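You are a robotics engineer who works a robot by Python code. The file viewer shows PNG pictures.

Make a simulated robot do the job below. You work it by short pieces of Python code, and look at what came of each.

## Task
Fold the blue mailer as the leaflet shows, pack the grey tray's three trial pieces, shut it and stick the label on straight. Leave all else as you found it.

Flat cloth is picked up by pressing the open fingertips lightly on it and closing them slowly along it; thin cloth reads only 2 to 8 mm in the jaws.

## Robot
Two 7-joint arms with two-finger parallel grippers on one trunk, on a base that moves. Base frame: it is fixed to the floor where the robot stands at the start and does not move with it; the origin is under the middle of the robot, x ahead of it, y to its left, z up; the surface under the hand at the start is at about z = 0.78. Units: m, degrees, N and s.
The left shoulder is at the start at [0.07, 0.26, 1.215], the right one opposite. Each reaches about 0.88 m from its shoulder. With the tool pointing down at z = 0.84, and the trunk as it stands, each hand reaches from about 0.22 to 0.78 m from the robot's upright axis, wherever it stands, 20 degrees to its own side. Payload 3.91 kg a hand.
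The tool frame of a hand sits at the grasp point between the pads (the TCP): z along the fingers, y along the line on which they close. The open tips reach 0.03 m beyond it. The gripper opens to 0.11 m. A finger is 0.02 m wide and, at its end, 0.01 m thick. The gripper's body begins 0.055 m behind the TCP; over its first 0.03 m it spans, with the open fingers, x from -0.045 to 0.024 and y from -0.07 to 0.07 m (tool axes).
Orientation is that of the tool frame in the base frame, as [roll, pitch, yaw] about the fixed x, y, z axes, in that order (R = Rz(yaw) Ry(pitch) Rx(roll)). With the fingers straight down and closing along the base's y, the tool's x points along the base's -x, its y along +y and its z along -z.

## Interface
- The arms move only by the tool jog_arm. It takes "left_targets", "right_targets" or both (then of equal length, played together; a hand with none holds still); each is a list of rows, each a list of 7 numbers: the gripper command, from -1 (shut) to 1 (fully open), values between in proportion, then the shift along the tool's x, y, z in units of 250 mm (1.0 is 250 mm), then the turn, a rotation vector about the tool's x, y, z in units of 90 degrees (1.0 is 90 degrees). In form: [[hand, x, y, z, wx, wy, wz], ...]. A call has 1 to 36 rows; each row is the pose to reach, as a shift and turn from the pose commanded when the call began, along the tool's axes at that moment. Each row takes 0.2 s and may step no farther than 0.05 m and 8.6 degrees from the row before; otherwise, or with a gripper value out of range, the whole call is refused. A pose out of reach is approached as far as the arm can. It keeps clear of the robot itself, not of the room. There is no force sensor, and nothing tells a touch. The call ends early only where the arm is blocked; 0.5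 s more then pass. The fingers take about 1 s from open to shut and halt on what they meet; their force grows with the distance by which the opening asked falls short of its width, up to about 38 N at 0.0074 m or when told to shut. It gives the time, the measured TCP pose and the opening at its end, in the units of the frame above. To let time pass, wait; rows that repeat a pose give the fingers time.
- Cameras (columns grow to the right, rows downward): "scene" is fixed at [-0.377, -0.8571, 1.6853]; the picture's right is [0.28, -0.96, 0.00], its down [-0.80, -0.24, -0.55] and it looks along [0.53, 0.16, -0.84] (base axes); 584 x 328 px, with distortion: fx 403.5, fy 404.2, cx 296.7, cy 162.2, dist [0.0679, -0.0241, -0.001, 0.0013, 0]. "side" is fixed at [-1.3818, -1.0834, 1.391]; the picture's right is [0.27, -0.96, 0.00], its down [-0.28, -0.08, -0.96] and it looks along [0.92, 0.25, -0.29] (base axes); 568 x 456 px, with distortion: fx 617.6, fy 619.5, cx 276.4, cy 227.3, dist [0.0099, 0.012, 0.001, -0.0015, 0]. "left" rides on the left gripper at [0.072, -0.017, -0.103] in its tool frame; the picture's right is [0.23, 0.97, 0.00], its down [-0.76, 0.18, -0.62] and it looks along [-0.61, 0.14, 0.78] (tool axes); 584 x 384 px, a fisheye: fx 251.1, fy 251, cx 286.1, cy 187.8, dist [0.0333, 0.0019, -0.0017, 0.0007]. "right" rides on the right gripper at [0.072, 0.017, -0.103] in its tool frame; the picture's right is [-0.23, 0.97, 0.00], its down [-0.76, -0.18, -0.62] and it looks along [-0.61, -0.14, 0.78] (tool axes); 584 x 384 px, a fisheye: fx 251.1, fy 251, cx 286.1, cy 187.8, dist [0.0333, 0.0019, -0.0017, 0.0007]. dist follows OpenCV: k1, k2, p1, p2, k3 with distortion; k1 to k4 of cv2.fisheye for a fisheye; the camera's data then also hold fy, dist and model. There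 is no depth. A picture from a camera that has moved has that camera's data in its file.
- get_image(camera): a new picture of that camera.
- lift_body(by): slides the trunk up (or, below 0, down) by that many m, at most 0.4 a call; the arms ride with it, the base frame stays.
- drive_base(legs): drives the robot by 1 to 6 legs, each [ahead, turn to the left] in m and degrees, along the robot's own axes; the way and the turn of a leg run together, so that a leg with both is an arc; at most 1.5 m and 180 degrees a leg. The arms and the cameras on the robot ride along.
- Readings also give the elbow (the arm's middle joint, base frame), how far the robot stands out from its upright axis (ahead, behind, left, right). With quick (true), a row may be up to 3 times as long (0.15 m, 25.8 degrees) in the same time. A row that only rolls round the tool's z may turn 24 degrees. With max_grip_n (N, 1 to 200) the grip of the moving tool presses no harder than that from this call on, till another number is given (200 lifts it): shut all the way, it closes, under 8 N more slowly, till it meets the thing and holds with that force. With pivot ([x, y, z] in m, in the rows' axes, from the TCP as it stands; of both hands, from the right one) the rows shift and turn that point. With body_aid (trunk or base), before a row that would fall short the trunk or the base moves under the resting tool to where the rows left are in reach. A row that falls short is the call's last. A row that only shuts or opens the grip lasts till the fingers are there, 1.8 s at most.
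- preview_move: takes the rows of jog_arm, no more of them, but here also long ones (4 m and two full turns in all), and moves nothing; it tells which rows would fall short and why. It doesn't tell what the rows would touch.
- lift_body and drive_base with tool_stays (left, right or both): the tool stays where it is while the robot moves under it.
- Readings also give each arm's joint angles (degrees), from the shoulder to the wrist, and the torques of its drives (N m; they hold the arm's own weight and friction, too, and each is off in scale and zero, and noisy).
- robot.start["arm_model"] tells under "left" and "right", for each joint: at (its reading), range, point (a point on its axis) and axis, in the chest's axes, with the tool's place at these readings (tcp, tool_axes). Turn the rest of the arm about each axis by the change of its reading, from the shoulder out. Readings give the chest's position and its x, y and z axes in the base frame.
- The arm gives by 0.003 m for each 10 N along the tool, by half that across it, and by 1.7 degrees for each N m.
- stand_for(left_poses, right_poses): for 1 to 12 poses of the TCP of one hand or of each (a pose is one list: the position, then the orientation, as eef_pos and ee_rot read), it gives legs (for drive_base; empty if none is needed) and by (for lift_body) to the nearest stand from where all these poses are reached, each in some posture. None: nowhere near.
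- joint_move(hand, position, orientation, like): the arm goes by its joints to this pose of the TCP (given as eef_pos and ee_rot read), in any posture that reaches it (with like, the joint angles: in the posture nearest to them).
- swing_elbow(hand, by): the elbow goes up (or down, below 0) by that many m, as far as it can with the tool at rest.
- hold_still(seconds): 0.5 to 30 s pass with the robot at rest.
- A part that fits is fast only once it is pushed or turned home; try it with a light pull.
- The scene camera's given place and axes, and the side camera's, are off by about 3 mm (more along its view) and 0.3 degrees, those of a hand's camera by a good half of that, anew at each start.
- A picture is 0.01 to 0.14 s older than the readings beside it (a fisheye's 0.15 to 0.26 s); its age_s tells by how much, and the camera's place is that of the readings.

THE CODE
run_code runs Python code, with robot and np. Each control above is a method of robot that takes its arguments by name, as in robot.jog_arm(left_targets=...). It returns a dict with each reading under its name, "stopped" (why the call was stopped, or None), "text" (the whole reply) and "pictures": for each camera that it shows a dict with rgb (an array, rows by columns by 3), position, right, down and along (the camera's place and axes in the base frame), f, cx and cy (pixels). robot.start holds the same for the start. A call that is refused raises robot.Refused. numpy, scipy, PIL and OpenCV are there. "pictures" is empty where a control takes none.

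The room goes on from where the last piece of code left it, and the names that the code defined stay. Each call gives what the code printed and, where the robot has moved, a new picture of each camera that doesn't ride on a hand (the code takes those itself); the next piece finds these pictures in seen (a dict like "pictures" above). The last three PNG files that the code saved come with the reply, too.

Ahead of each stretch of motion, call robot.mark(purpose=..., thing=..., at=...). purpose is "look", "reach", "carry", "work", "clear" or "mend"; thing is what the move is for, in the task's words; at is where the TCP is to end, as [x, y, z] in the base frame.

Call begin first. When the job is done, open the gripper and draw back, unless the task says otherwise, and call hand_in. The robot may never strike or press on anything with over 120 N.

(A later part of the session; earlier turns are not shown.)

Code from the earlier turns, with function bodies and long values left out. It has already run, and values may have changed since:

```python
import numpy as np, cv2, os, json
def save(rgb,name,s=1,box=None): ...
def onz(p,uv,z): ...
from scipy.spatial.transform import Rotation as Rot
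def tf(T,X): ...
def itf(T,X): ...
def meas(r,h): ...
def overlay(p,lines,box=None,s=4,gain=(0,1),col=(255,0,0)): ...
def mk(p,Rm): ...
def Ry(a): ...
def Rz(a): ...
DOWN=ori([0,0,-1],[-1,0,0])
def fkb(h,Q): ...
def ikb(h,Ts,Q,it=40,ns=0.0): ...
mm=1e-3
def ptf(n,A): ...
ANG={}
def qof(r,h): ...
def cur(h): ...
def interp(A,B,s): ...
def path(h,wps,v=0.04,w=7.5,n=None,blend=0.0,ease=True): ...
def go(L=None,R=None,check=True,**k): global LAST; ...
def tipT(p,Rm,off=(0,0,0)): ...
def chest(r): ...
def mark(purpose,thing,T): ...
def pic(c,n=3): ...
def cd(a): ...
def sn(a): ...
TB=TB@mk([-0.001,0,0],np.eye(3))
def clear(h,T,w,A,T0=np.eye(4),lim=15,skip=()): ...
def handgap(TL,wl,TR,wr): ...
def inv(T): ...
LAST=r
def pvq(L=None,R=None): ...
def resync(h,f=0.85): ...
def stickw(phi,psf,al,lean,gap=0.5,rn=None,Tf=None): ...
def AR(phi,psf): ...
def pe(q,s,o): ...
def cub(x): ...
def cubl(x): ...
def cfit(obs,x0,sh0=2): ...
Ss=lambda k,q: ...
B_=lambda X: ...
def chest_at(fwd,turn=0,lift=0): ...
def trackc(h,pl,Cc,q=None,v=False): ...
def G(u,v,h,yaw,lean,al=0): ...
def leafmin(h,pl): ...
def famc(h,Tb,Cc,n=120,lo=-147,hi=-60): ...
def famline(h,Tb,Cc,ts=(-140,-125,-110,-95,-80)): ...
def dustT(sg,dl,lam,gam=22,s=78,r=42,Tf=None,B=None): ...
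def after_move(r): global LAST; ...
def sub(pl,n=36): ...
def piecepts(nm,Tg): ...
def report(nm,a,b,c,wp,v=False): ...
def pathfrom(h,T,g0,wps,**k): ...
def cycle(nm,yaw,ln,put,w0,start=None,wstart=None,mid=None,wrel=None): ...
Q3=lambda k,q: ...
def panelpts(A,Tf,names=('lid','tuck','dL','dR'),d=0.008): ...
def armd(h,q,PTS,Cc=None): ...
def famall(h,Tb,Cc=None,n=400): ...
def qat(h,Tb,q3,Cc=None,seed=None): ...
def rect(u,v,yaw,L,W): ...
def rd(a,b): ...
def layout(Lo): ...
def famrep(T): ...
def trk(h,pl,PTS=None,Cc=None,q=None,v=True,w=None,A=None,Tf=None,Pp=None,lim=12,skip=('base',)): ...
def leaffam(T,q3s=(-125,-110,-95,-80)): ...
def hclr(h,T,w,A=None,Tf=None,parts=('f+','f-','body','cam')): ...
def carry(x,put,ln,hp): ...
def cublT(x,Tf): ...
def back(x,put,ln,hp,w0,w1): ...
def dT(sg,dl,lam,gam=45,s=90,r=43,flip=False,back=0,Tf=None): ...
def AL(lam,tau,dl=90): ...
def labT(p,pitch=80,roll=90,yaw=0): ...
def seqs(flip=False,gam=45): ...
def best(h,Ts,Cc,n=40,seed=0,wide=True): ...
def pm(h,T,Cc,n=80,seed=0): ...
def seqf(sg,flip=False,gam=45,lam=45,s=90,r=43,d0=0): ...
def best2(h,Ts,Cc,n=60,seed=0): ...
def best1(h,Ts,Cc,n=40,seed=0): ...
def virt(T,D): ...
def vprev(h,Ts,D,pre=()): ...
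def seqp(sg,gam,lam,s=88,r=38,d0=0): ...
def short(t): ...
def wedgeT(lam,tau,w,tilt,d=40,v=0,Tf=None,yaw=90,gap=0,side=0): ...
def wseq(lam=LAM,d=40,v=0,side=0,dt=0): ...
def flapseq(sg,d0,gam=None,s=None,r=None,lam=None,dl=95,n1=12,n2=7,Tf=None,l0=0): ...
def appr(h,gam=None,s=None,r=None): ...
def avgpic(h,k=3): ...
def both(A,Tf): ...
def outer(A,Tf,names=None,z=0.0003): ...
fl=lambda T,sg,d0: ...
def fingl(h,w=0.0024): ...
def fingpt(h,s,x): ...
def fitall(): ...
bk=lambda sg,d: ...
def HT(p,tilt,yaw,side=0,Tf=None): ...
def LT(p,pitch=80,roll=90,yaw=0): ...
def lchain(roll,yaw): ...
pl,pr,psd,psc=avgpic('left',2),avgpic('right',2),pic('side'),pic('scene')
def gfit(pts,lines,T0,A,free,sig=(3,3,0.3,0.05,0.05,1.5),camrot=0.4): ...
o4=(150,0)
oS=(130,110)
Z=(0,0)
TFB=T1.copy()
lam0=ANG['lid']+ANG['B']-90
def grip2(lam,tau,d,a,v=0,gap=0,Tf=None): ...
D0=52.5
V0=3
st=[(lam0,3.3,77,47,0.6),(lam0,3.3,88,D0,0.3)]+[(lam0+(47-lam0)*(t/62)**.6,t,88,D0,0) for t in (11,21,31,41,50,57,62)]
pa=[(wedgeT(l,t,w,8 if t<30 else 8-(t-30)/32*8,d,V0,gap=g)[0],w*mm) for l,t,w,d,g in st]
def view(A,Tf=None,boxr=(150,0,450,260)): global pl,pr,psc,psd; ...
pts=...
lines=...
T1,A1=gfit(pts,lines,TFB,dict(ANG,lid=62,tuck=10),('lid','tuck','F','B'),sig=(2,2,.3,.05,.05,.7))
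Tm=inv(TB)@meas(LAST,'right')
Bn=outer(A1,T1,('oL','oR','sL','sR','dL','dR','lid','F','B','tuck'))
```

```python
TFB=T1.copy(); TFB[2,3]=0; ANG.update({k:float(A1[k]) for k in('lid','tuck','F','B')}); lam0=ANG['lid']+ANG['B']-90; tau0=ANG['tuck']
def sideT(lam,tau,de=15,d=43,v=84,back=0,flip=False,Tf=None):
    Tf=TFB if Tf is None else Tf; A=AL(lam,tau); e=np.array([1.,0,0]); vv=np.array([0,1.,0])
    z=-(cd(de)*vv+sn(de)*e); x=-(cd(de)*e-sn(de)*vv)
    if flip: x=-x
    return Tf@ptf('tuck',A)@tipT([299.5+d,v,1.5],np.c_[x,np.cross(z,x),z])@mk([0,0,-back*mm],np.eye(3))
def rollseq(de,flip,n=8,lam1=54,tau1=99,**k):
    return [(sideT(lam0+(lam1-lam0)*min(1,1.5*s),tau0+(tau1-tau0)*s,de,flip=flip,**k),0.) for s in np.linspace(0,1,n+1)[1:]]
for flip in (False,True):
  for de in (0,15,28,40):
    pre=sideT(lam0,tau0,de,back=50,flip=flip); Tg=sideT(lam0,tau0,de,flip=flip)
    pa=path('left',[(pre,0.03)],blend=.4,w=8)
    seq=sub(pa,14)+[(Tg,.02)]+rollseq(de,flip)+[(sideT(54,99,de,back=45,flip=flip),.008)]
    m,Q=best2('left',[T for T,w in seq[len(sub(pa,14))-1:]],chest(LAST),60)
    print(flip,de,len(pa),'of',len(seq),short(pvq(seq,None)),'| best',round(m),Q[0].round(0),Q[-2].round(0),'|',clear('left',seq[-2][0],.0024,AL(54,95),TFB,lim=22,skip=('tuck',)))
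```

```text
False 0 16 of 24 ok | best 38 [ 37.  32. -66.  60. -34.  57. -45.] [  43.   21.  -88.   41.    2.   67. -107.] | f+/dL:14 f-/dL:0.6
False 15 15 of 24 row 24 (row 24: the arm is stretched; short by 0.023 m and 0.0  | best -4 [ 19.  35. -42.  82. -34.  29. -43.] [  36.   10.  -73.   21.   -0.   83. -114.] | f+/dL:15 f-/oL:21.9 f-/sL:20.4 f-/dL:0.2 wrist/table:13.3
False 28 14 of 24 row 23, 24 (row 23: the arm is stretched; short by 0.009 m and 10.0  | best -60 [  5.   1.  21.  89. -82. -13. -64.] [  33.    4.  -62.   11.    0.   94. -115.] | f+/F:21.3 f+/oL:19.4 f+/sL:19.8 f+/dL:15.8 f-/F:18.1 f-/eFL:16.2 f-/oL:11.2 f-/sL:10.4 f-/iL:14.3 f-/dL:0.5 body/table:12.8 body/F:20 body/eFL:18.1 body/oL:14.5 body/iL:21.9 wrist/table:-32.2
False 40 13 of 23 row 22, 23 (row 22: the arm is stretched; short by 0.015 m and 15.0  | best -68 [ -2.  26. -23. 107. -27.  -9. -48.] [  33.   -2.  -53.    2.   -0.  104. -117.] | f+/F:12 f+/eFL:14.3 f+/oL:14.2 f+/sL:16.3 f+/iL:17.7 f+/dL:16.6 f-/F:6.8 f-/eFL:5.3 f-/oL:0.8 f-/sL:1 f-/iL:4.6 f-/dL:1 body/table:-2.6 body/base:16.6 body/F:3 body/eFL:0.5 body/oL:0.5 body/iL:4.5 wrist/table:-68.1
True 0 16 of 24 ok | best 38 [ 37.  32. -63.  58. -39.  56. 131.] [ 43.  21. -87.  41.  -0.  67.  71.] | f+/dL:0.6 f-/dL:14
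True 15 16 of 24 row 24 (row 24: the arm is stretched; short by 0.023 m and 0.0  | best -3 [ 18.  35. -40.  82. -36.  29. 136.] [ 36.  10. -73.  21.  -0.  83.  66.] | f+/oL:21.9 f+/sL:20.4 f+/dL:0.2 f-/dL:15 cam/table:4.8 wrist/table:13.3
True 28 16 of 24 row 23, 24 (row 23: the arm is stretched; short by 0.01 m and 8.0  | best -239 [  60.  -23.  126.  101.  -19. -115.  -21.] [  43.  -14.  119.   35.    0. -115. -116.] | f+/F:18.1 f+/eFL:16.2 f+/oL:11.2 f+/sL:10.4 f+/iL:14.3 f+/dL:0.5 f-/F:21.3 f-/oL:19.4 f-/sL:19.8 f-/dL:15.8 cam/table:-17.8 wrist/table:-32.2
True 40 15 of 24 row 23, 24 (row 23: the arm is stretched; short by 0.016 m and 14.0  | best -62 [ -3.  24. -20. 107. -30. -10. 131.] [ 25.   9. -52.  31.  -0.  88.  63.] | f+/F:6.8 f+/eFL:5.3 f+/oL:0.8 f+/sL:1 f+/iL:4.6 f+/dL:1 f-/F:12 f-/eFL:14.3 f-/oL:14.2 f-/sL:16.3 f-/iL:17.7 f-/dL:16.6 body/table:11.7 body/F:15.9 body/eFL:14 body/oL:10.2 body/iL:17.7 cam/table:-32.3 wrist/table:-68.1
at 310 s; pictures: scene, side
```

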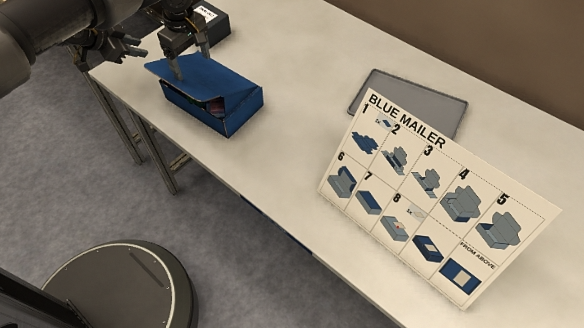

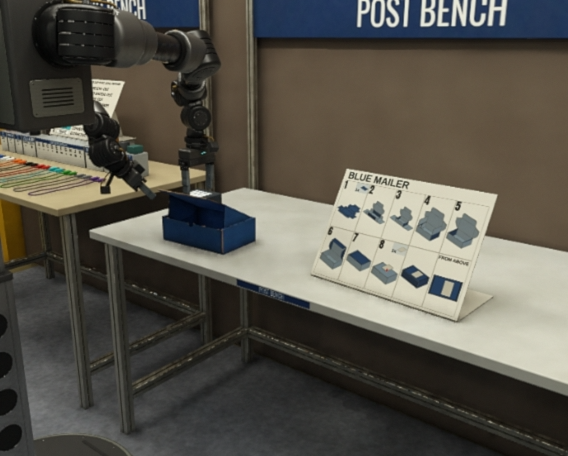

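```python
print('bench corner (side)',B_(onz(psd,(73,205),0.78)),'leg foot',B_(onz(psd,(84,406),0.0)),'front edge',B_(onz(psd,(20,192),0.78)),'right edge',B_(onz(psd,(170,180),0.78)))
print('table corner',B_(onz(psd,(90,229),0.78)))
SK=dict(de=0,d=50,v=85)
pre=sideT(lam0,tau0,back=42,**SK); Tg=sideT(lam0,tau0,**SK)
pa=path('left',[(pre,0.03)],blend=.4,w=8)
seq=pa+[(Tg,.02)]+rollseq(0,False,tau1=96,d=50,v=85)+[(sideT(54,96,back=45,**SK),.008)]
print(len(seq),short(pvq(seq,None)))
q=qof(LAST,'left'); Ci=np.linalg.inv(chest(LAST))@TB
for i,(T,w) in enumerate(seq):
    Q,e=ikb('left',(Ci@T)[None],q[None],14,0.03); q=Q[0]; P=tf(inv(Ci),fkb('left',q[None])[2][0])*1e3
    print(i,(T[:3,3]*1e3).round(0),q.round(0),round(e[0]*1e3),'elbow',P[3].round(0),'wr',P[4].round(0),P[5].round(0),clear('left',T,w,ANG,TFB,lim=20) if i<=len(pa) else '',handgap(T,w,cur('right'),.088))
print(clear('left',seq[-2][0],.0024,AL(54,96),TFB,lim=30,skip=('tuck',)))
```

```text
bench corner (side) [-13. 715.   0.] leg foot [-107.  629. -780.] front edge [ -33. 1058.   -0.] right edge [496. 752.   0.]
table corner [-150.  408.    0.]
26 ok
0 [-72. 213. 152.] [  79.   23. -138.  106.  -11.  -66.  122.] 0 elbow [-190.  420.  517.] wr [-195.  264.  343.] [-212.  221.  281.]  98
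1 [-74. 210. 153.] [  78.   23. -147.  106.   21.  -66.   94.] 6 elbow [-194.  425.  509.] wr [-217.  295.  315.] [-221.  231.  272.]  103
2 [-76. 207. 154.] [  72.   26. -147.  104.   45.  -60.   67.] 0 elbow [-214.  445.  476.] wr [-244.  319.  281.] [-229.  246.  260.]  109
3 [-78. 204. 155.] [  67.   29. -145.  102.   54.  -52.   52.] 0 elbow [-232.  459.  454.] wr [-260.  332.  260.] [-234.  260.  249.]  117
4 [-80. 201. 157.] [  64.   31. -143.  100.   58.  -43.   44.] 0 elbow [-245.  470.  441.] wr [-269.  343.  246.] [-236.  274.  238.]  126
5 [-82. 198. 158.] [  62.   33. -141.   98.   59.  -34.   38.] 0 elbow [-257.  480.  432.] wr [-272.  355.  235.] [-235.  287.  227.]  136
6 [-84. 195. 159.] [  60.   34. -139.   95.   58.  -24.   34.] 0 elbow [-267.  487.  425.] wr [-272.  366.  225.] [-231.  301.  216.]  132
7 [-85. 192. 160.] [  58.   35. -137.   92.   58.  -15.   31.] 0 elbow [-275.  493.  420.] wr [-269.  376.  217.] [-225.  313.  207.]  128
8 [-87. 189. 162.] [  57.   36. -135.   88.   57.   -6.   28.] 0 elbow [-280.  495.  415.] wr [-263.  385.  209.] [-216.  325.  198.]  125
9 [-89. 186. 163.] [  56.   36. -133.   84.   56.    3.   26.] 0 elbow [-284.  495.  411.] wr [-254.  393.  202.] [-205.  335.  190.]  122
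10 [-91. 183. 164.] [  55.   35. -132.   80.   56.   11.   24.] 0 elbow [-285.  493.  406.] wr [-244.  400.  195.] [-192.  344.  183.]  116
11 [-93. 180. 165.] [  54.   35. -130.   75.   56.   20.   23.] 0 elbow [-286.  488.  401.] wr [-231.  404.  190.] [-177.  351.  177.]  110
12 [-95. 177. 166.] [  53.   34. -128.   70.   56.   29.   21.] 0 elbow [-285.  482.  396.] wr [-217.  407.  185.] [-160.  356.  173.]  104
13 [-97. 174. 168.] [  52.   32. -127.   64.   56.   37.   20.] 0 elbow [-283.  472.  390.] wr [-202.  408.  180.] [-142.  359.  170.]  100
14 [-99. 171. 169.] [  52.   30. -124.   59.   56.   46.   19.] 0 elbow [-281.  461.  384.] wr [-186.  406.  177.] [-124.  360.  169.]  96
15 [-100.  170.  170.] [  51.   29. -123.   56.   56.   50.   18.] 0 elbow [-280.  455.  381.] wr [-178.  404.  176.] [-115.  359.  169.]  94
16 [-96. 128. 169.] [  52.   26. -124.   58.   53.   46.   16.] 0 elbow [-268.  435.  380.] wr [-170.  367.  178.] [-111.  318.  169.] f+/tuck:8.8 f-/tuck:8.8 67
17 [-98. 128. 164.] [  52.   25. -125.   55.   55.   46.    7.] 0 elbow [-270.  429.  375.] wr [-172.  367.  172.] [-113.  317.  164.]  72
18 [-97. 128. 159.] [  50.   24. -125.   52.   57.   47.   -1.] 0 elbow [-272.  422.  368.] wr [-173.  366.  164.] [-112.  317.  159.]  72
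19 [-96. 128. 153.] [  49.   23. -124.   49.   59.   48.   -9.] 0 elbow [-276.  414.  360.] wr [-172.  365.  156.] [-111.  318.  153.]  72
20 [-92. 128. 147.] [  47.   21. -123.   44.   61.   50.  -16.] 0 elbow [-281.  403.  350.] wr [-170.  362.  148.] [-107.  318.  147.]  72
21 [-87. 129. 142.] [  45.   19. -119.   37.   62.   54.  -23.] 0 elbow [-287.  388.  338.] wr [-168.  359.  139.] [-102.  318.  142.]  72
22 [-81. 129. 135.] [  42.   16. -113.   29.   61.   61.  -33.] 0 elbow [-296.  368.  324.] wr [-167.  351.  130.] [-96. 319. 135.]  73
23 [-75. 130. 127.] [  40.   13. -104.   23.   56.   69.  -48.] 0 elbow [-301.  349.  315.] wr [-164.  341.  126.] [-90. 319. 127.]  75
24 [-67. 130. 121.] [ 39.  11. -98.  19.  48.  75. -65.] 0 elbow [-300.  334.  314.] wr [-157.  334.  128.] [-82. 320. 121.]  78
25 [-70. 175. 121.] [ 39.  15. -95.  20.  46.  79. -67.] 0 elbow [-304.  362.  316.] wr [-162.  373.  131.] [-85. 365. 121.]  120
f+/dL:17.1 f-/oL:26.7 f-/sL:24.7 f-/iL:26.6 f-/dL:1.9
at 310 s; pictures: scene, side
```

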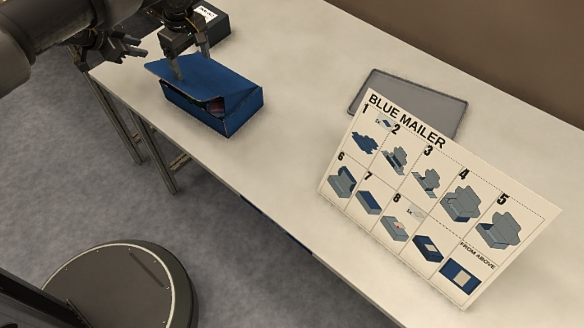

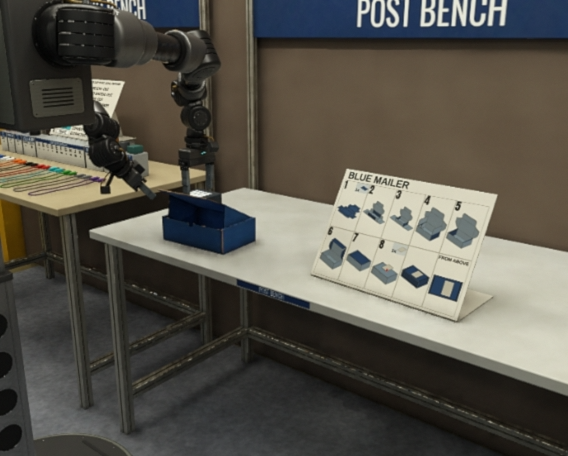

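```python
SK=dict(de=0,d=50,v=86.5)
pre=sideT(lam0,tau0,back=36,**SK); Tg=sideT(lam0,tau0,**SK)
mark('reach','tuck flap of the lid',Tg)
r=go(path('left',[(pre,0.026)],blend=.4,w=8),None)
pl,pr=avgpic('left',2),avgpic('right',2)
Bn=outer(ANG,TFB,('oL','sL','dL','dR','lid','F','B','tuck'))
save(overlay(pl,Bn,(120,0,460,260),4,(0,1.3)),'a.png'); save(overlay(pl,[],(120,0,460,260),4,(0,1.3)),'b.png')
```

```text
preview: every row is in reach
t 313.6 stopped None chest z 1.3926
  left cmd [-99.3 165.5 169.5] err [ 0.1  0.6 -1.9] rot [-0.2 -0.2 -0.1] w 0.0298 q [  50.   28. -122.   54.   56.   52.   18.]
  right cmd [-26.5  21.  192.8] err [-0.7  1.5  1.8] rot [-0.1  0.3  0. ] w 0.088 q [  84.   -9. -121.   54.  -62.   13.   64.]
at 314 s; pictures: scene, side, a.png, b.png
```

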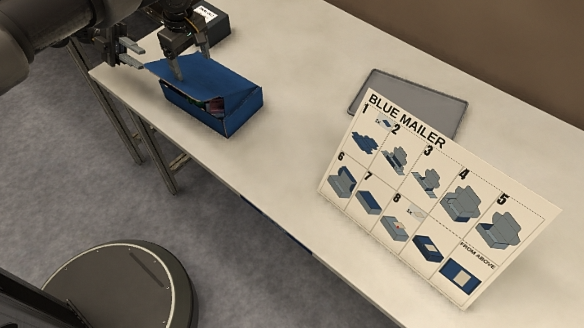

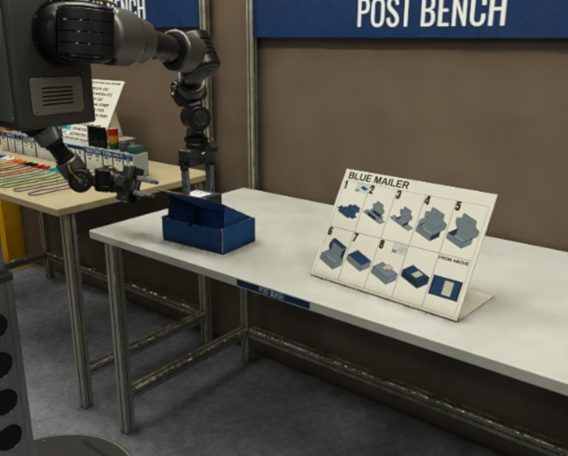

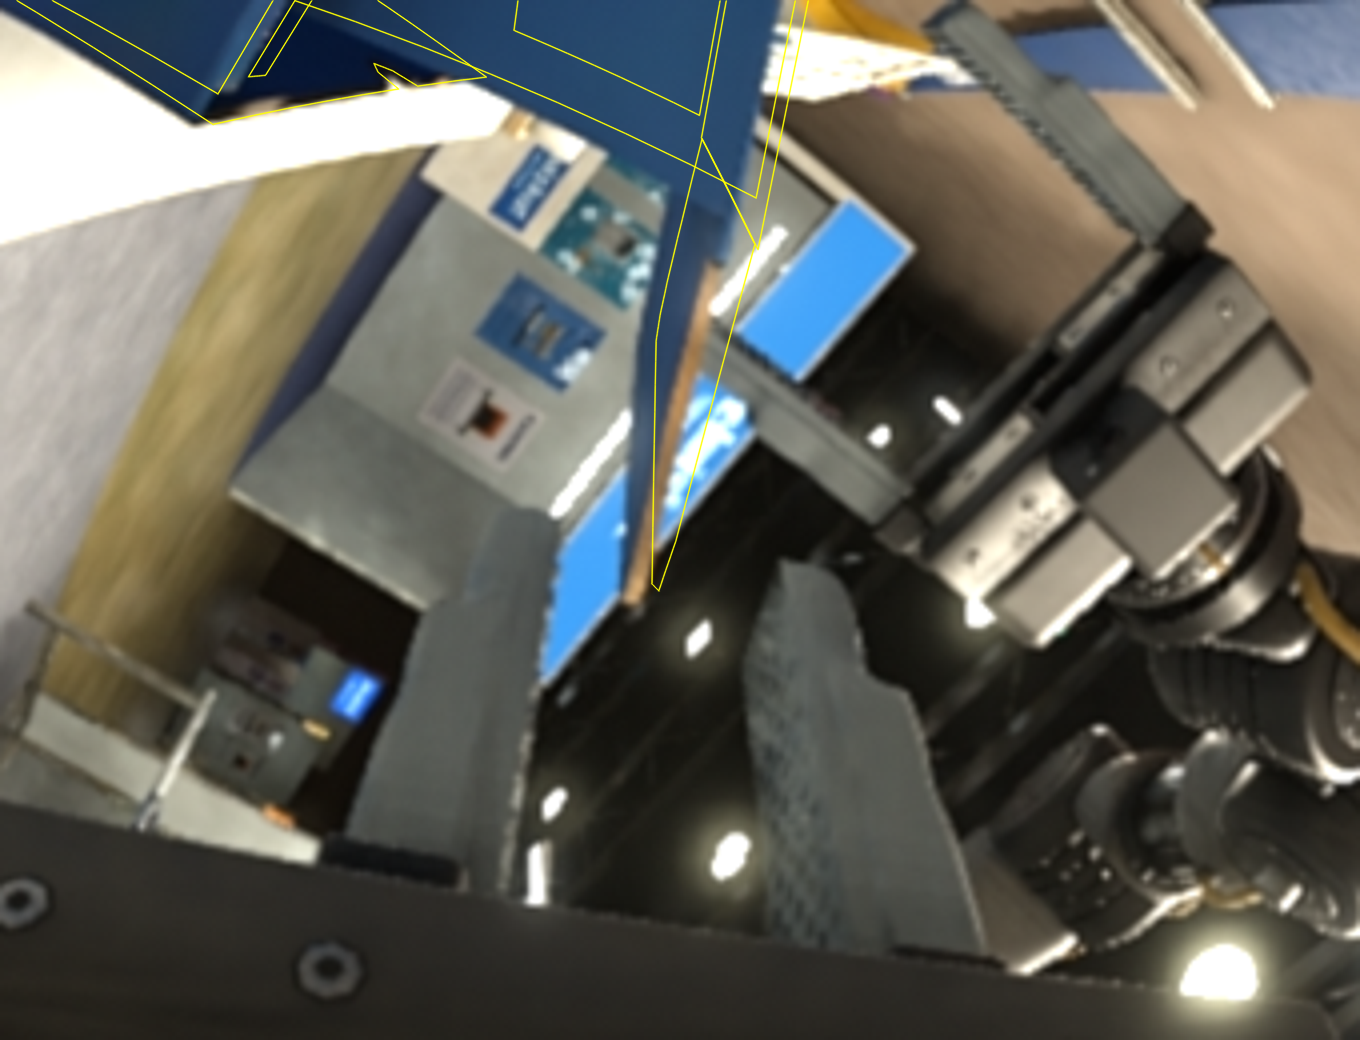

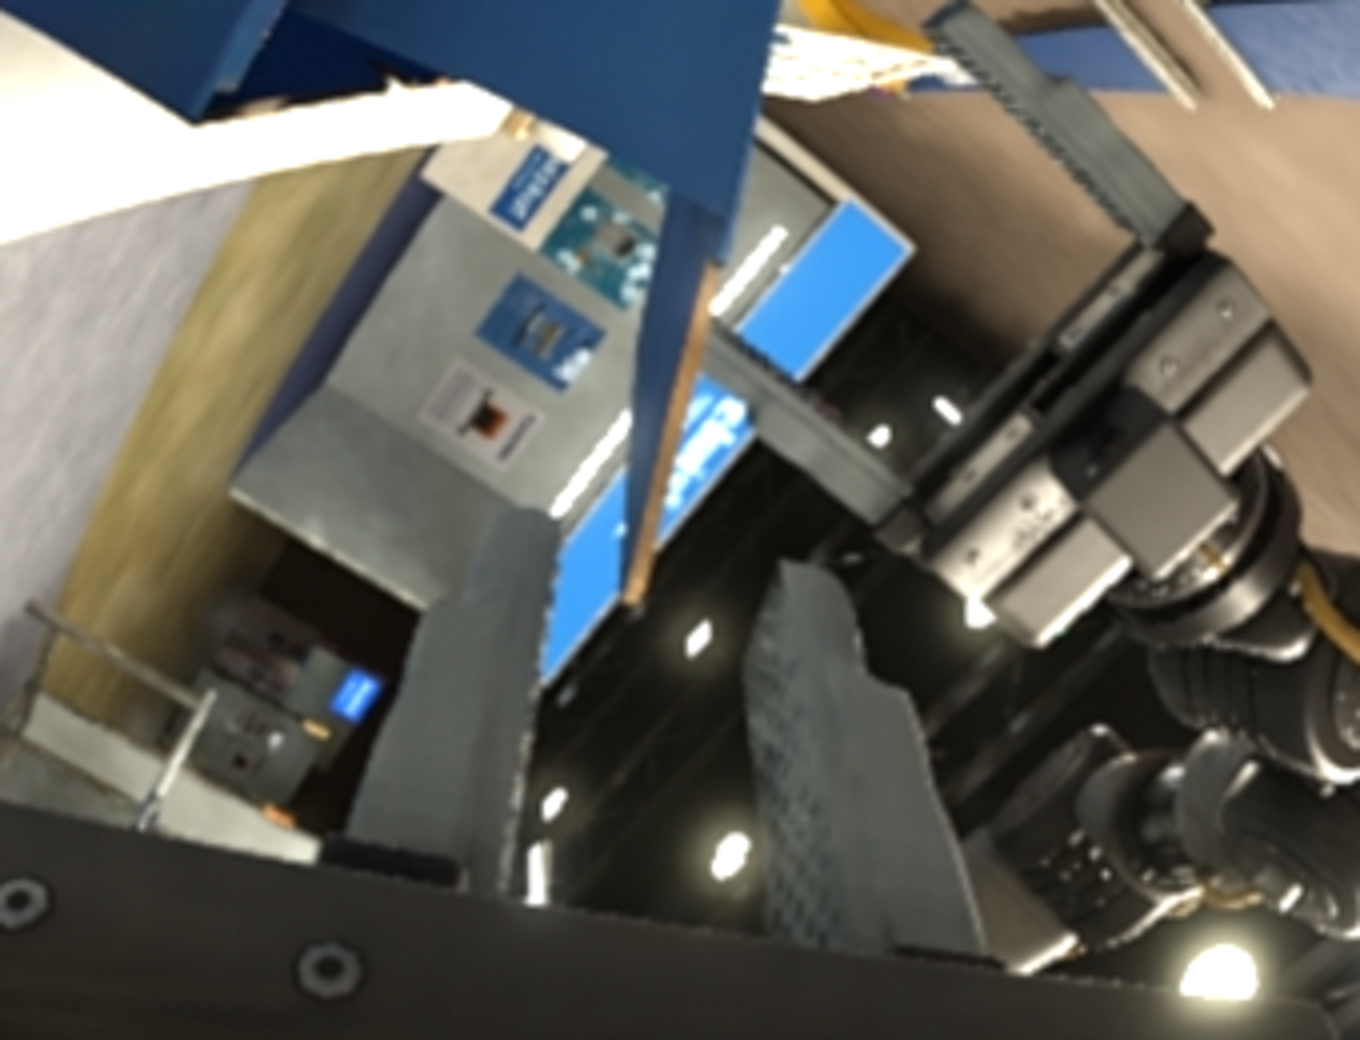

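```python
o5=(120,0)
pts=[(pl,'lid',(299.5,109.5,.3),(726,260),4,o5),(pl,'tuck',(299.5,104.5,1.4),(712,266),4,o5),(pl,'dL',(292,109.5,2.6),(722,216),4,o5),(pl,'tuck',(363,99,1.4),(632,605),4,o5),(pl,'oL',(-76.5,196,.3),(195,123),4,o5),(pl,'F',(-141.5,0,1.4),(388,68),4,o5),(pl,'F',(-152,-117,1.4),(448,78),4,o5)]
lines=[(pl,'tuck',(299.5,104.5,.3),(350,104.5,.3),q,4,o5) for q in[(705,335),(678,450),(655,540)]]+[(pl,'dL',(292,109.5,.3),(271,175.3,.3),q,4,o5) for q in[(660,186),(540,122)]]+[(pl,'lid',(151.5,109.5,.3),(299.5,109.5,.3),q,4,o5) for q in[(778,10),(752,140)]]+[(pl,'tuck',(369,-86,2.6),(369,86,2.6),q,4,o5) for q in[(633,380),(625,520)]]
TL_,AL_=gfit(pts,lines,TFB,ANG,('lid','tuck'),sig=(4,4,4,.3,.3,.7),camrot=0.05)
print('lam',AL_['lid']+AL_['B']-90)
Bn=outer(AL_,TL_,('oL','sL','dL','dR','lid','F','B','tuck'))+fingl('right',0.088)
save(overlay(pl,Bn,(120,0,460,260),4,(0,1.3)),'a.png')
Tg2=sideT(AL_['lid']+AL_['B']-90,AL_['tuck'],Tf=TL_,**SK); d=inv(Tg)@Tg2; print((d[:3,3]*1e3).round(1),np.degrees(Rot.from_matrix(d[:3,:3]).as_rotvec()).round(1))
d=inv(meas(LAST,'left'))@pl['tool']; print((d[:3,3]*1e3).round(1))
```

```text
shift [-3.4  2.1 -0.8] yaw 0.2 sd [0.9 1.8 0.3] {'lid': (59.8, 0.4), 'tuck': (2.3, 0.8)} cams [-0.  0.  0.]
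res [-0.3  2.1  0.8 -1.4 -0.1 -0.4 -0.3  0.   0.4 -0.8 -6.1  0.4  7.8  0.3
 -0.1 -0.3  0.1 -0.2  1.4  0.2 -0.2  0.5  0.1]
lam 62.18833172349761
[-3.6 -3.3 -1. ] [ 0.1  0.3 -0.7]
[ 0.5 -0.1 -0.4]
at 314 s; pictures: a.png
```

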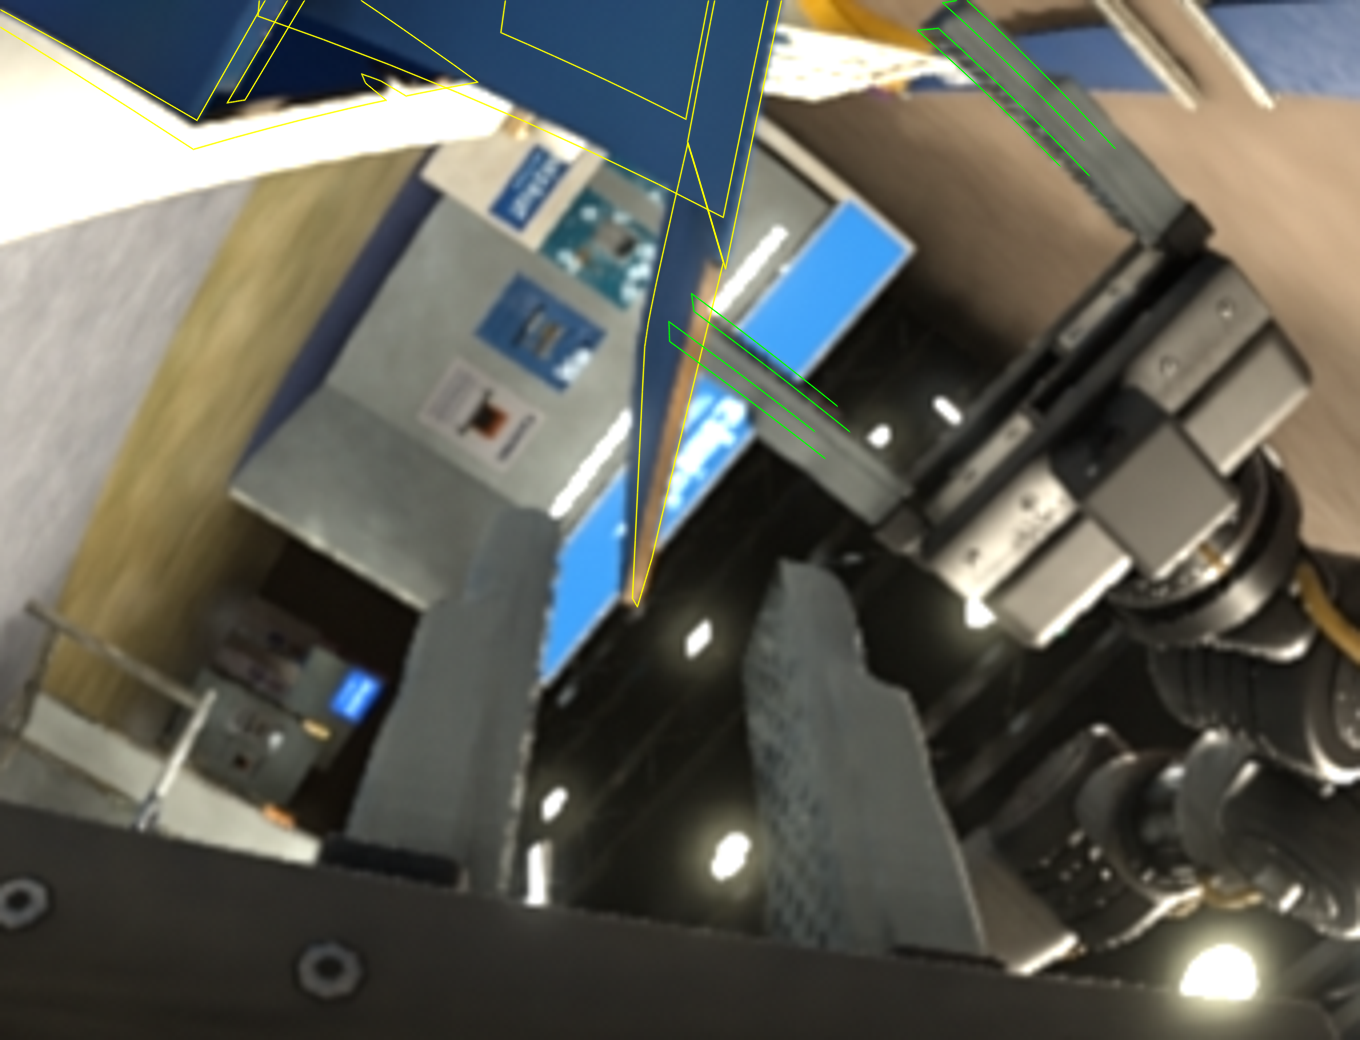

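```python
ptsR=[(pr,'oL',(76.5,196,.3),(258,840),4,o4)]
linesR=[(pr,'tuck',(369,-86,.3),(369,86,.3),q,4,o4) for q in [(1058,30),(1075,300),(1064,620)]]+[(pr,'tuck',(299.5,-104,.3),(299.5,104,.3),q,4,o4) for q in [(590,270),(645,540),(695,790)]]+[(pr,'lid',(151.5,-109,.3),(151.5,109,.3),q,4,o4) for q in [(12,290),(95,480),(170,640)]]+[(pr,'lid',(151.5,109.5,.3),(299.5,109.5,.3),q,4,o4) for q in [(380,848),(530,886)]]
linesF=[(pl,'F',(-152,117,.3),(-152,10,.3),q,4,o5) for q in[(230,120),(340,100)]]+[(pl,'oL',(-76.5,120,.3),(-76.5,196,.3),q,4,o5) for q in[(20,20),(120,80)]]
TL_,AL_=gfit(pts[:5]+ptsR,lines+linesR+linesF,TFB,dict(ANG,F=90,B=90,lid=62),('lid','tuck','F','B'),sig=(5,4,.5,.1,.1,.7),camrot=0.25)
print('lam',AL_['lid']+AL_['B']-90,(TL_[:3,3]*1e3).round(1),np.degrees(np.arctan2(TL_[1,0],TL_[0,0])).round(1))
Bn=outer(AL_,TL_,('oL','sL','dL','dR','lid','F','B','tuck'))
save(overlay(pl,Bn,(120,0,460,260),3.4,(0,1.3)),'a.png'); save(overlay(pr,Bn,(130,0,450,260),3.4,(0,1.2)),'b.png')
Tg3=sideT(AL_['lid']+AL_['B']-90,AL_['tuck'],Tf=TL_,**SK); d=inv(Tg2)@Tg3; print((d[:3,3]*1e3).round(1))
```

```text
shift [-2.1  0.7 -1.8] yaw 0.3 sd [1.1 1.5 0.4] {'lid': (60.5, 0.8), 'tuck': (2.5, 0.8), 'F': (90.6, 0.7), 'B': (91.7, 0.6)} cams [ 0.9  0.1  0.1 -0.1  0.3 -0.3]
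res [-0.1  1.5  1.  -1.9  0.  -1.  -0.4  0.3  0.1 -0.3  4.1  1.8 -0.  -0.3
  0.1 -0.9  0.7 -0.  -0.2  0.6  0.1  1.4  0.9  1.  -0.9  0.2 -0.  -2.5
 -1.8 -0.9  0.5  1.2  0.2 -0.2 -0.4  0.5]
lam 62.13498225047675 [11.8 22.1 -1.8] 4.8
[ 1.8 -0.6  0.9]
at 314 s; pictures: a.png, b.png
```

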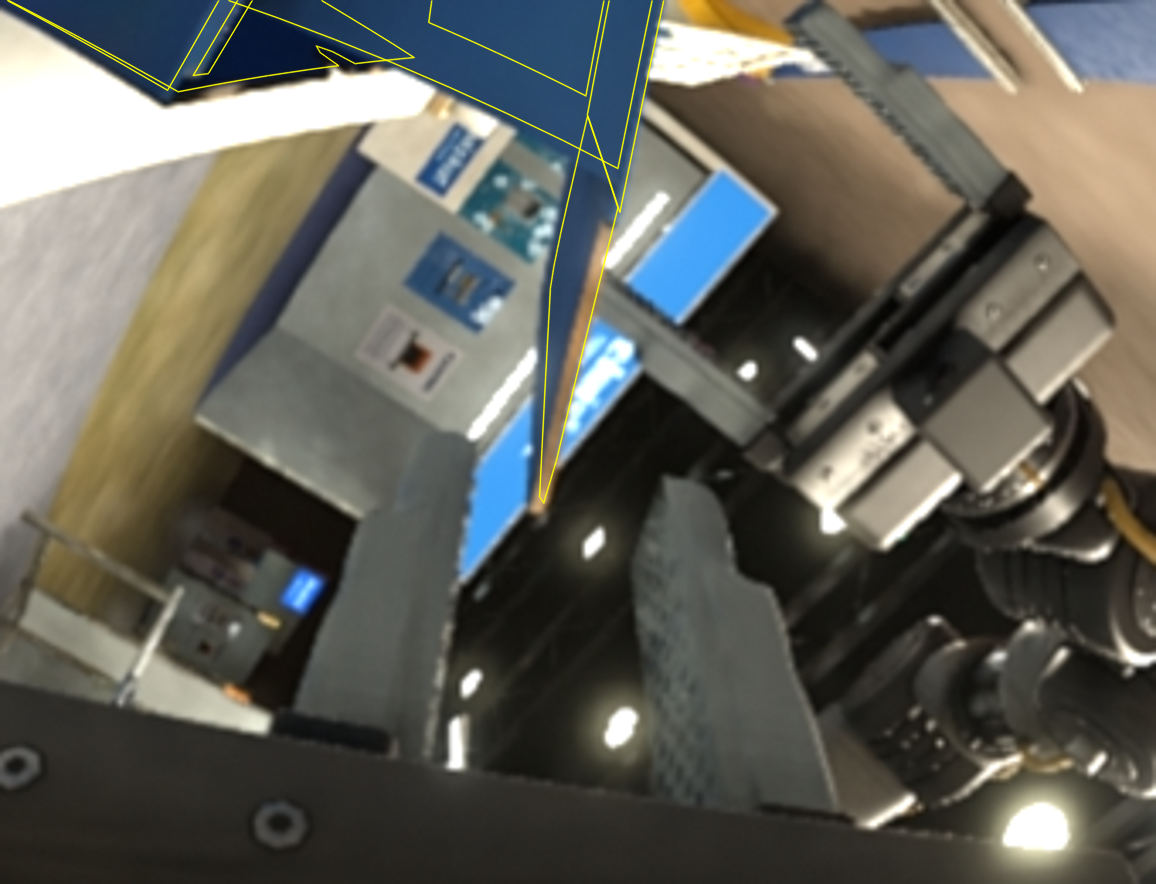

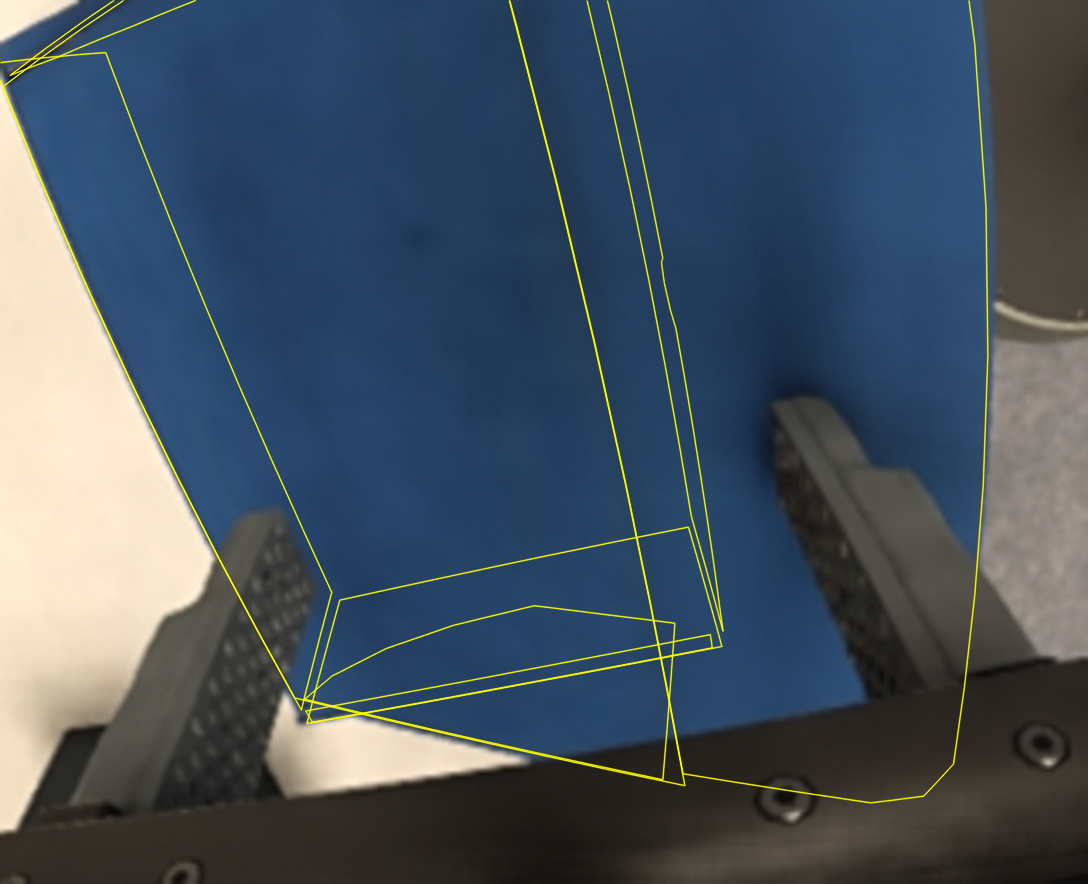

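```python
TLf,ALf=gfit(pts[:5],lines,TFB,dict(ANG,F=90.5,B=91,lid=61),('lid','tuck'),sig=(4,4,4,.2,.2,.7),camrot=0.05)
ANG.update(F=90.5,B=91.0,lid=float(ALf['lid']),tuck=float(ALf['tuck'])); lam0=ANG['lid']+ANG['B']-90; tau0=ANG['tuck']
print(lam0,tau0,(TLf[:3,3]*1e3).round(1))
resync('left')
Tg=sideT(lam0,tau0,Tf=TLf,**SK); print((inv(Tg2)@Tg)[:3,3].round(4))
r=go(path('left',[(Tg,0.014)],v=0.018,n=3),None)
pl=avgpic('left',2); Bn=outer(ANG,TLf,('dL','lid','tuck'))
save(overlay(pl,Bn,(200,20,380,240),4.5,(0,1.3)),'a.png')
```

```text
shift [-5.4  0.9  0. ] yaw -0.2 sd [1.4 2.  0.6] {'lid': (61.4, 0.4), 'tuck': (1.9, 0.8)} cams [ 0.  0. -0.]
res [-0.3  1.5  0.8 -1.9 -0.1 -1.  -0.2  0.1  0.   1.2 -0.2 -0.3  0.2 -0.9
  0.5  0.3 -0.2  0.4  0.1]
62.431081174365346 1.8757247571271962 [ 8.6 21.9  0. ]
[ 0.0004 -0.     -0.0002]
preview: every row is in reach
t 314.6 stopped None chest z 1.3926
  left cmd [-100.9  130.5  167.9] err [ 0.4 -0.6  0.7] rot [ 0.1 -0.1  0.2] w 0.0143 q [  52.   26. -124.   57.   53.   46.   16.]
  right cmd [-26.5  21.  192.8] err [-0.6  1.4  1.8] rot [-0.   0.3  0. ] w 0.088 q [  84.   -9. -121.   54.  -62.   13.   64.]
at 315 s; pictures: scene, side, a.png
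```

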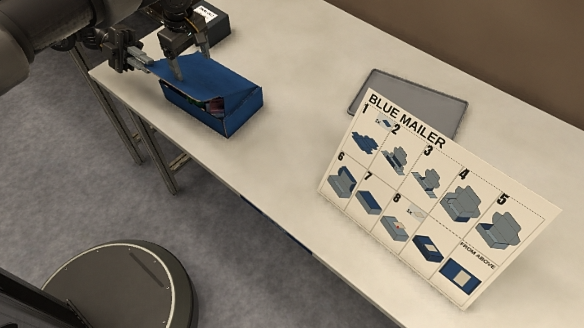

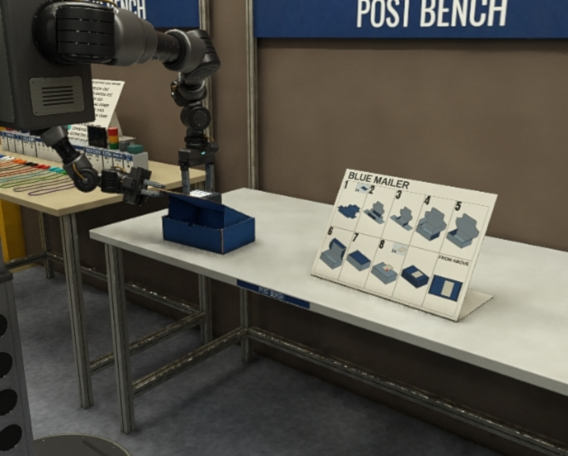

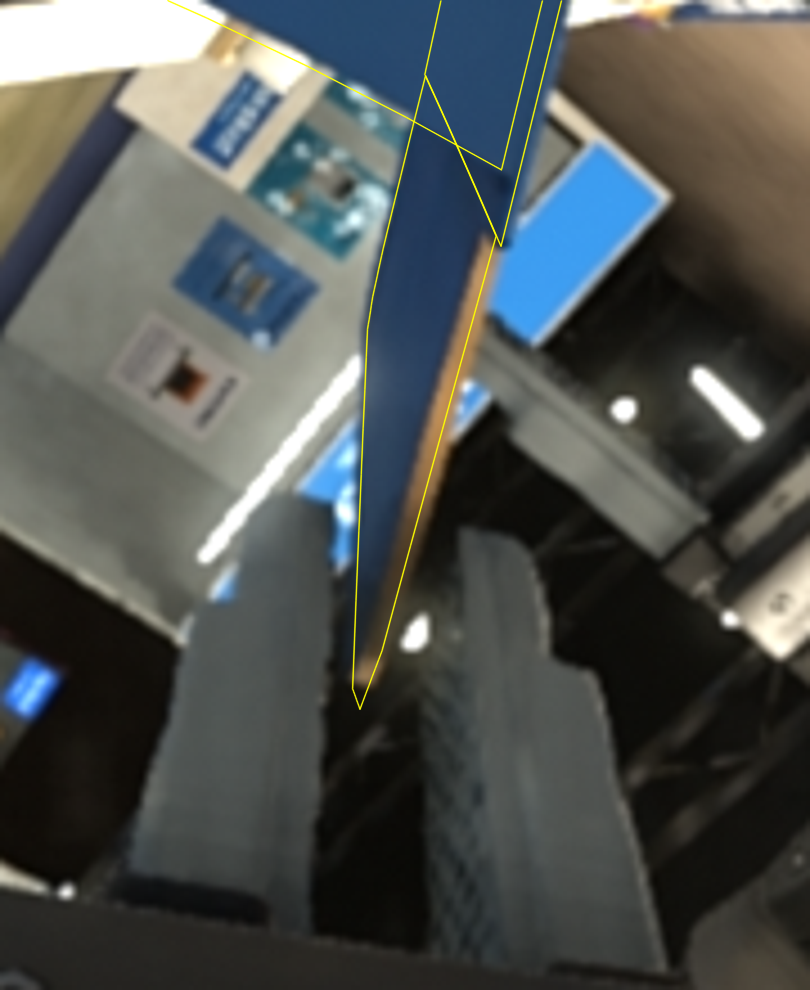

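```python
TFB=interp(TLf,TL_,0.5); TFB[2,3]=0
LAM=55; TAU=97
r=go([(Tg,0.)],None)
n=14; ss=np.r_[0,np.cumsum(np.r_[.5,np.ones(n-3),.5])/(n-2)]
lam_s=[lam0+(LAM-lam0)*min(1,s*1.3) for s in ss]; tau_s=[tau0+(TAU-tau0)*s for s in ss]
pL=[(sideT(l,t,Tf=TLf,**SK),0.) for l,t in zip(lam_s,tau_s)]
Tw,ww,tl=grip2(LAM,94,50,44,V0,gap=12); Tw=Tw@mk([0,0,-.004],np.eye(3))
T0_=cur('right'); up=mk([0,0,.022],np.eye(3))@T0_
pR=[(interp(T0_,up,.6),.088),(up,.088)]+[(interp(up,Tw,s),.088+(ww-.088)*s) for s in np.clip((np.arange(2,n)-5)/(n-6),0,1)**1.3]
for (T,w),(TLh,_),l,t in zip(pR,pL,lam_s,tau_s): print(round(l),round(t),clear('right',T,w,AL(l,t-3),TFB,lim=14),'| hands',handgap(TLh,.0024,T,w))
print(r['left_width'],short(pvq(pL,pR)))
```

```text
preview: every row is in reach
t 315.2 stopped None chest z 1.3926
  left cmd [-100.9  130.5  167.9] err [ 0.5 -0.1  0.5] rot [ 0.1 -0.1  0.1] w 0.0019 q [  52.   26. -124.   57.   53.   46.   16.]
  right cmd [-26.5  21.  192.8] err [-0.7  1.5  1.8] rot [-0.1  0.3  0. ] w 0.088 q [  84.   -9. -121.   54.  -62.   13.   64.]
62 2 f+/tuck:8.4 | hands 75
62 6  | hands 76
61 14  | hands 76
60 22  | hands 77
60 30  | hands 78
59 38  | hands 79
58 45  | hands 78
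57 53  | hands 77
56 61  | hands 76
56 69 f+/tuck:13.6 | hands 75
55 77 f+/tuck:9.6 | hands 75
55 85 f+/tuck:7.2 | hands 74
55 93 f+/tuck:5.9 | hands 74
55 97 f+/tuck:2.9 f-/lid:11.8 | hands 74
0.0019 ok
at 315 s; pictures: scene, side
```

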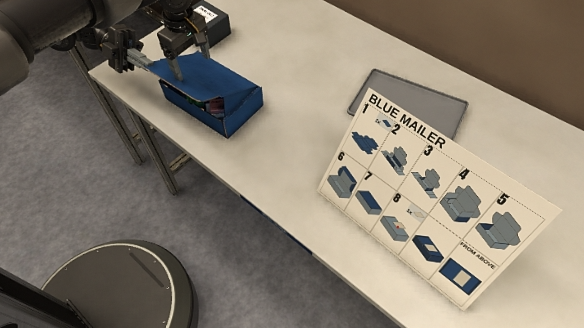

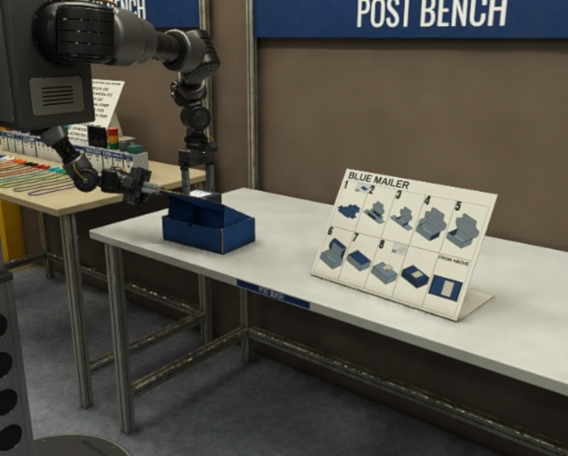

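```python
def grip2(lam,tau,d,a,v=0,gap=0,Tf=None,up=0):
    Tf=TFB if Tf is None else Tf; A=AL(lam,tau)
    Pt=tf(ptf('tuck',A),np.array([[299.5+d,v,0.3]])*mm)[0]*1e3; Pl=tf(ptf('lid',A),np.array([[299.5-a,v,0.3]])*mm)[0]*1e3
    e=Pl-Pt; w=np.linalg.norm(e); e/=w; tilt=np.degrees(np.arctan2(e[2],e[0]))
    return Tf@tipT(Pt+e*w/2,Ry(-tilt)@Rz(90)@DOWN)@mk([0,0,-up*mm],np.eye(3)),(w+gap)*mm,tilt
Tw,ww,tl=grip2(LAM,94,48,44,V0,gap=12,up=5)
pR=[(interp(T0_,up,.6),.088),(up,.088)]+[(interp(up,Tw,s),.088+(ww-.088)*s) for s in np.clip((np.arange(2,n)-5)/(n-6),0,1)**1.3]
print([clear('right',T,w,AL(l,t-3),TFB,lim=10) for (T,w),l,t in zip(pR,lam_s,tau_s)])
mark('work','tuck flap of the lid',pL[-1][0])
r=go(pL,pR)
ANG.update(lid=LAM+90-ANG['B'],tuck=95)
pl,pr,psd,psc=avgpic('left',2),avgpic('right',2),pic('side'),pic('scene')
Bn=outer(ANG,TFB,('oL','oR','sL','sR','dL','dR','lid','F','B','tuck'))
save(overlay(pr,Bn,(130,0,470,260),4,(0,1.4)),'a.png'); save(overlay(pl,Bn+fingl('right',ww),(120,0,460,260),4,(0,1.3)),'b.png')
save(np.hstack([overlay(psd,[],(130,110,300,280),4.2,(0,1.4)),overlay(psd,Bn,(130,110,300,280),4.2,(0,1.4))]),'c.png')
```

```text
['f+/tuck:8.4', '', '', '', '', '', '', '', '', '', '', '', 'f+/tuck:9.9', 'f+/tuck:7.8 f-/lid:7.8']
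preview: every row is in reach
t 318.5 stopped None chest z 1.3926
  left cmd [-70.3 132.8 118.2] err [-2.4  1.7 -4.6] rot [ 0.9  1.8 -0.3] w 0.0029 q [ 38.  10. -96.  15.  45.  78. -68.]
  right cmd [-39.4  21.  164. ] err [ 3.4 -1.2 14.3] rot [ 0.4 -2.9 -0.7] w 0.0786 q [  83.   -3. -120.   74.  -55.  -16.   76.]
at 319 s; pictures: scene, side, a.png, b.png, c.png
```

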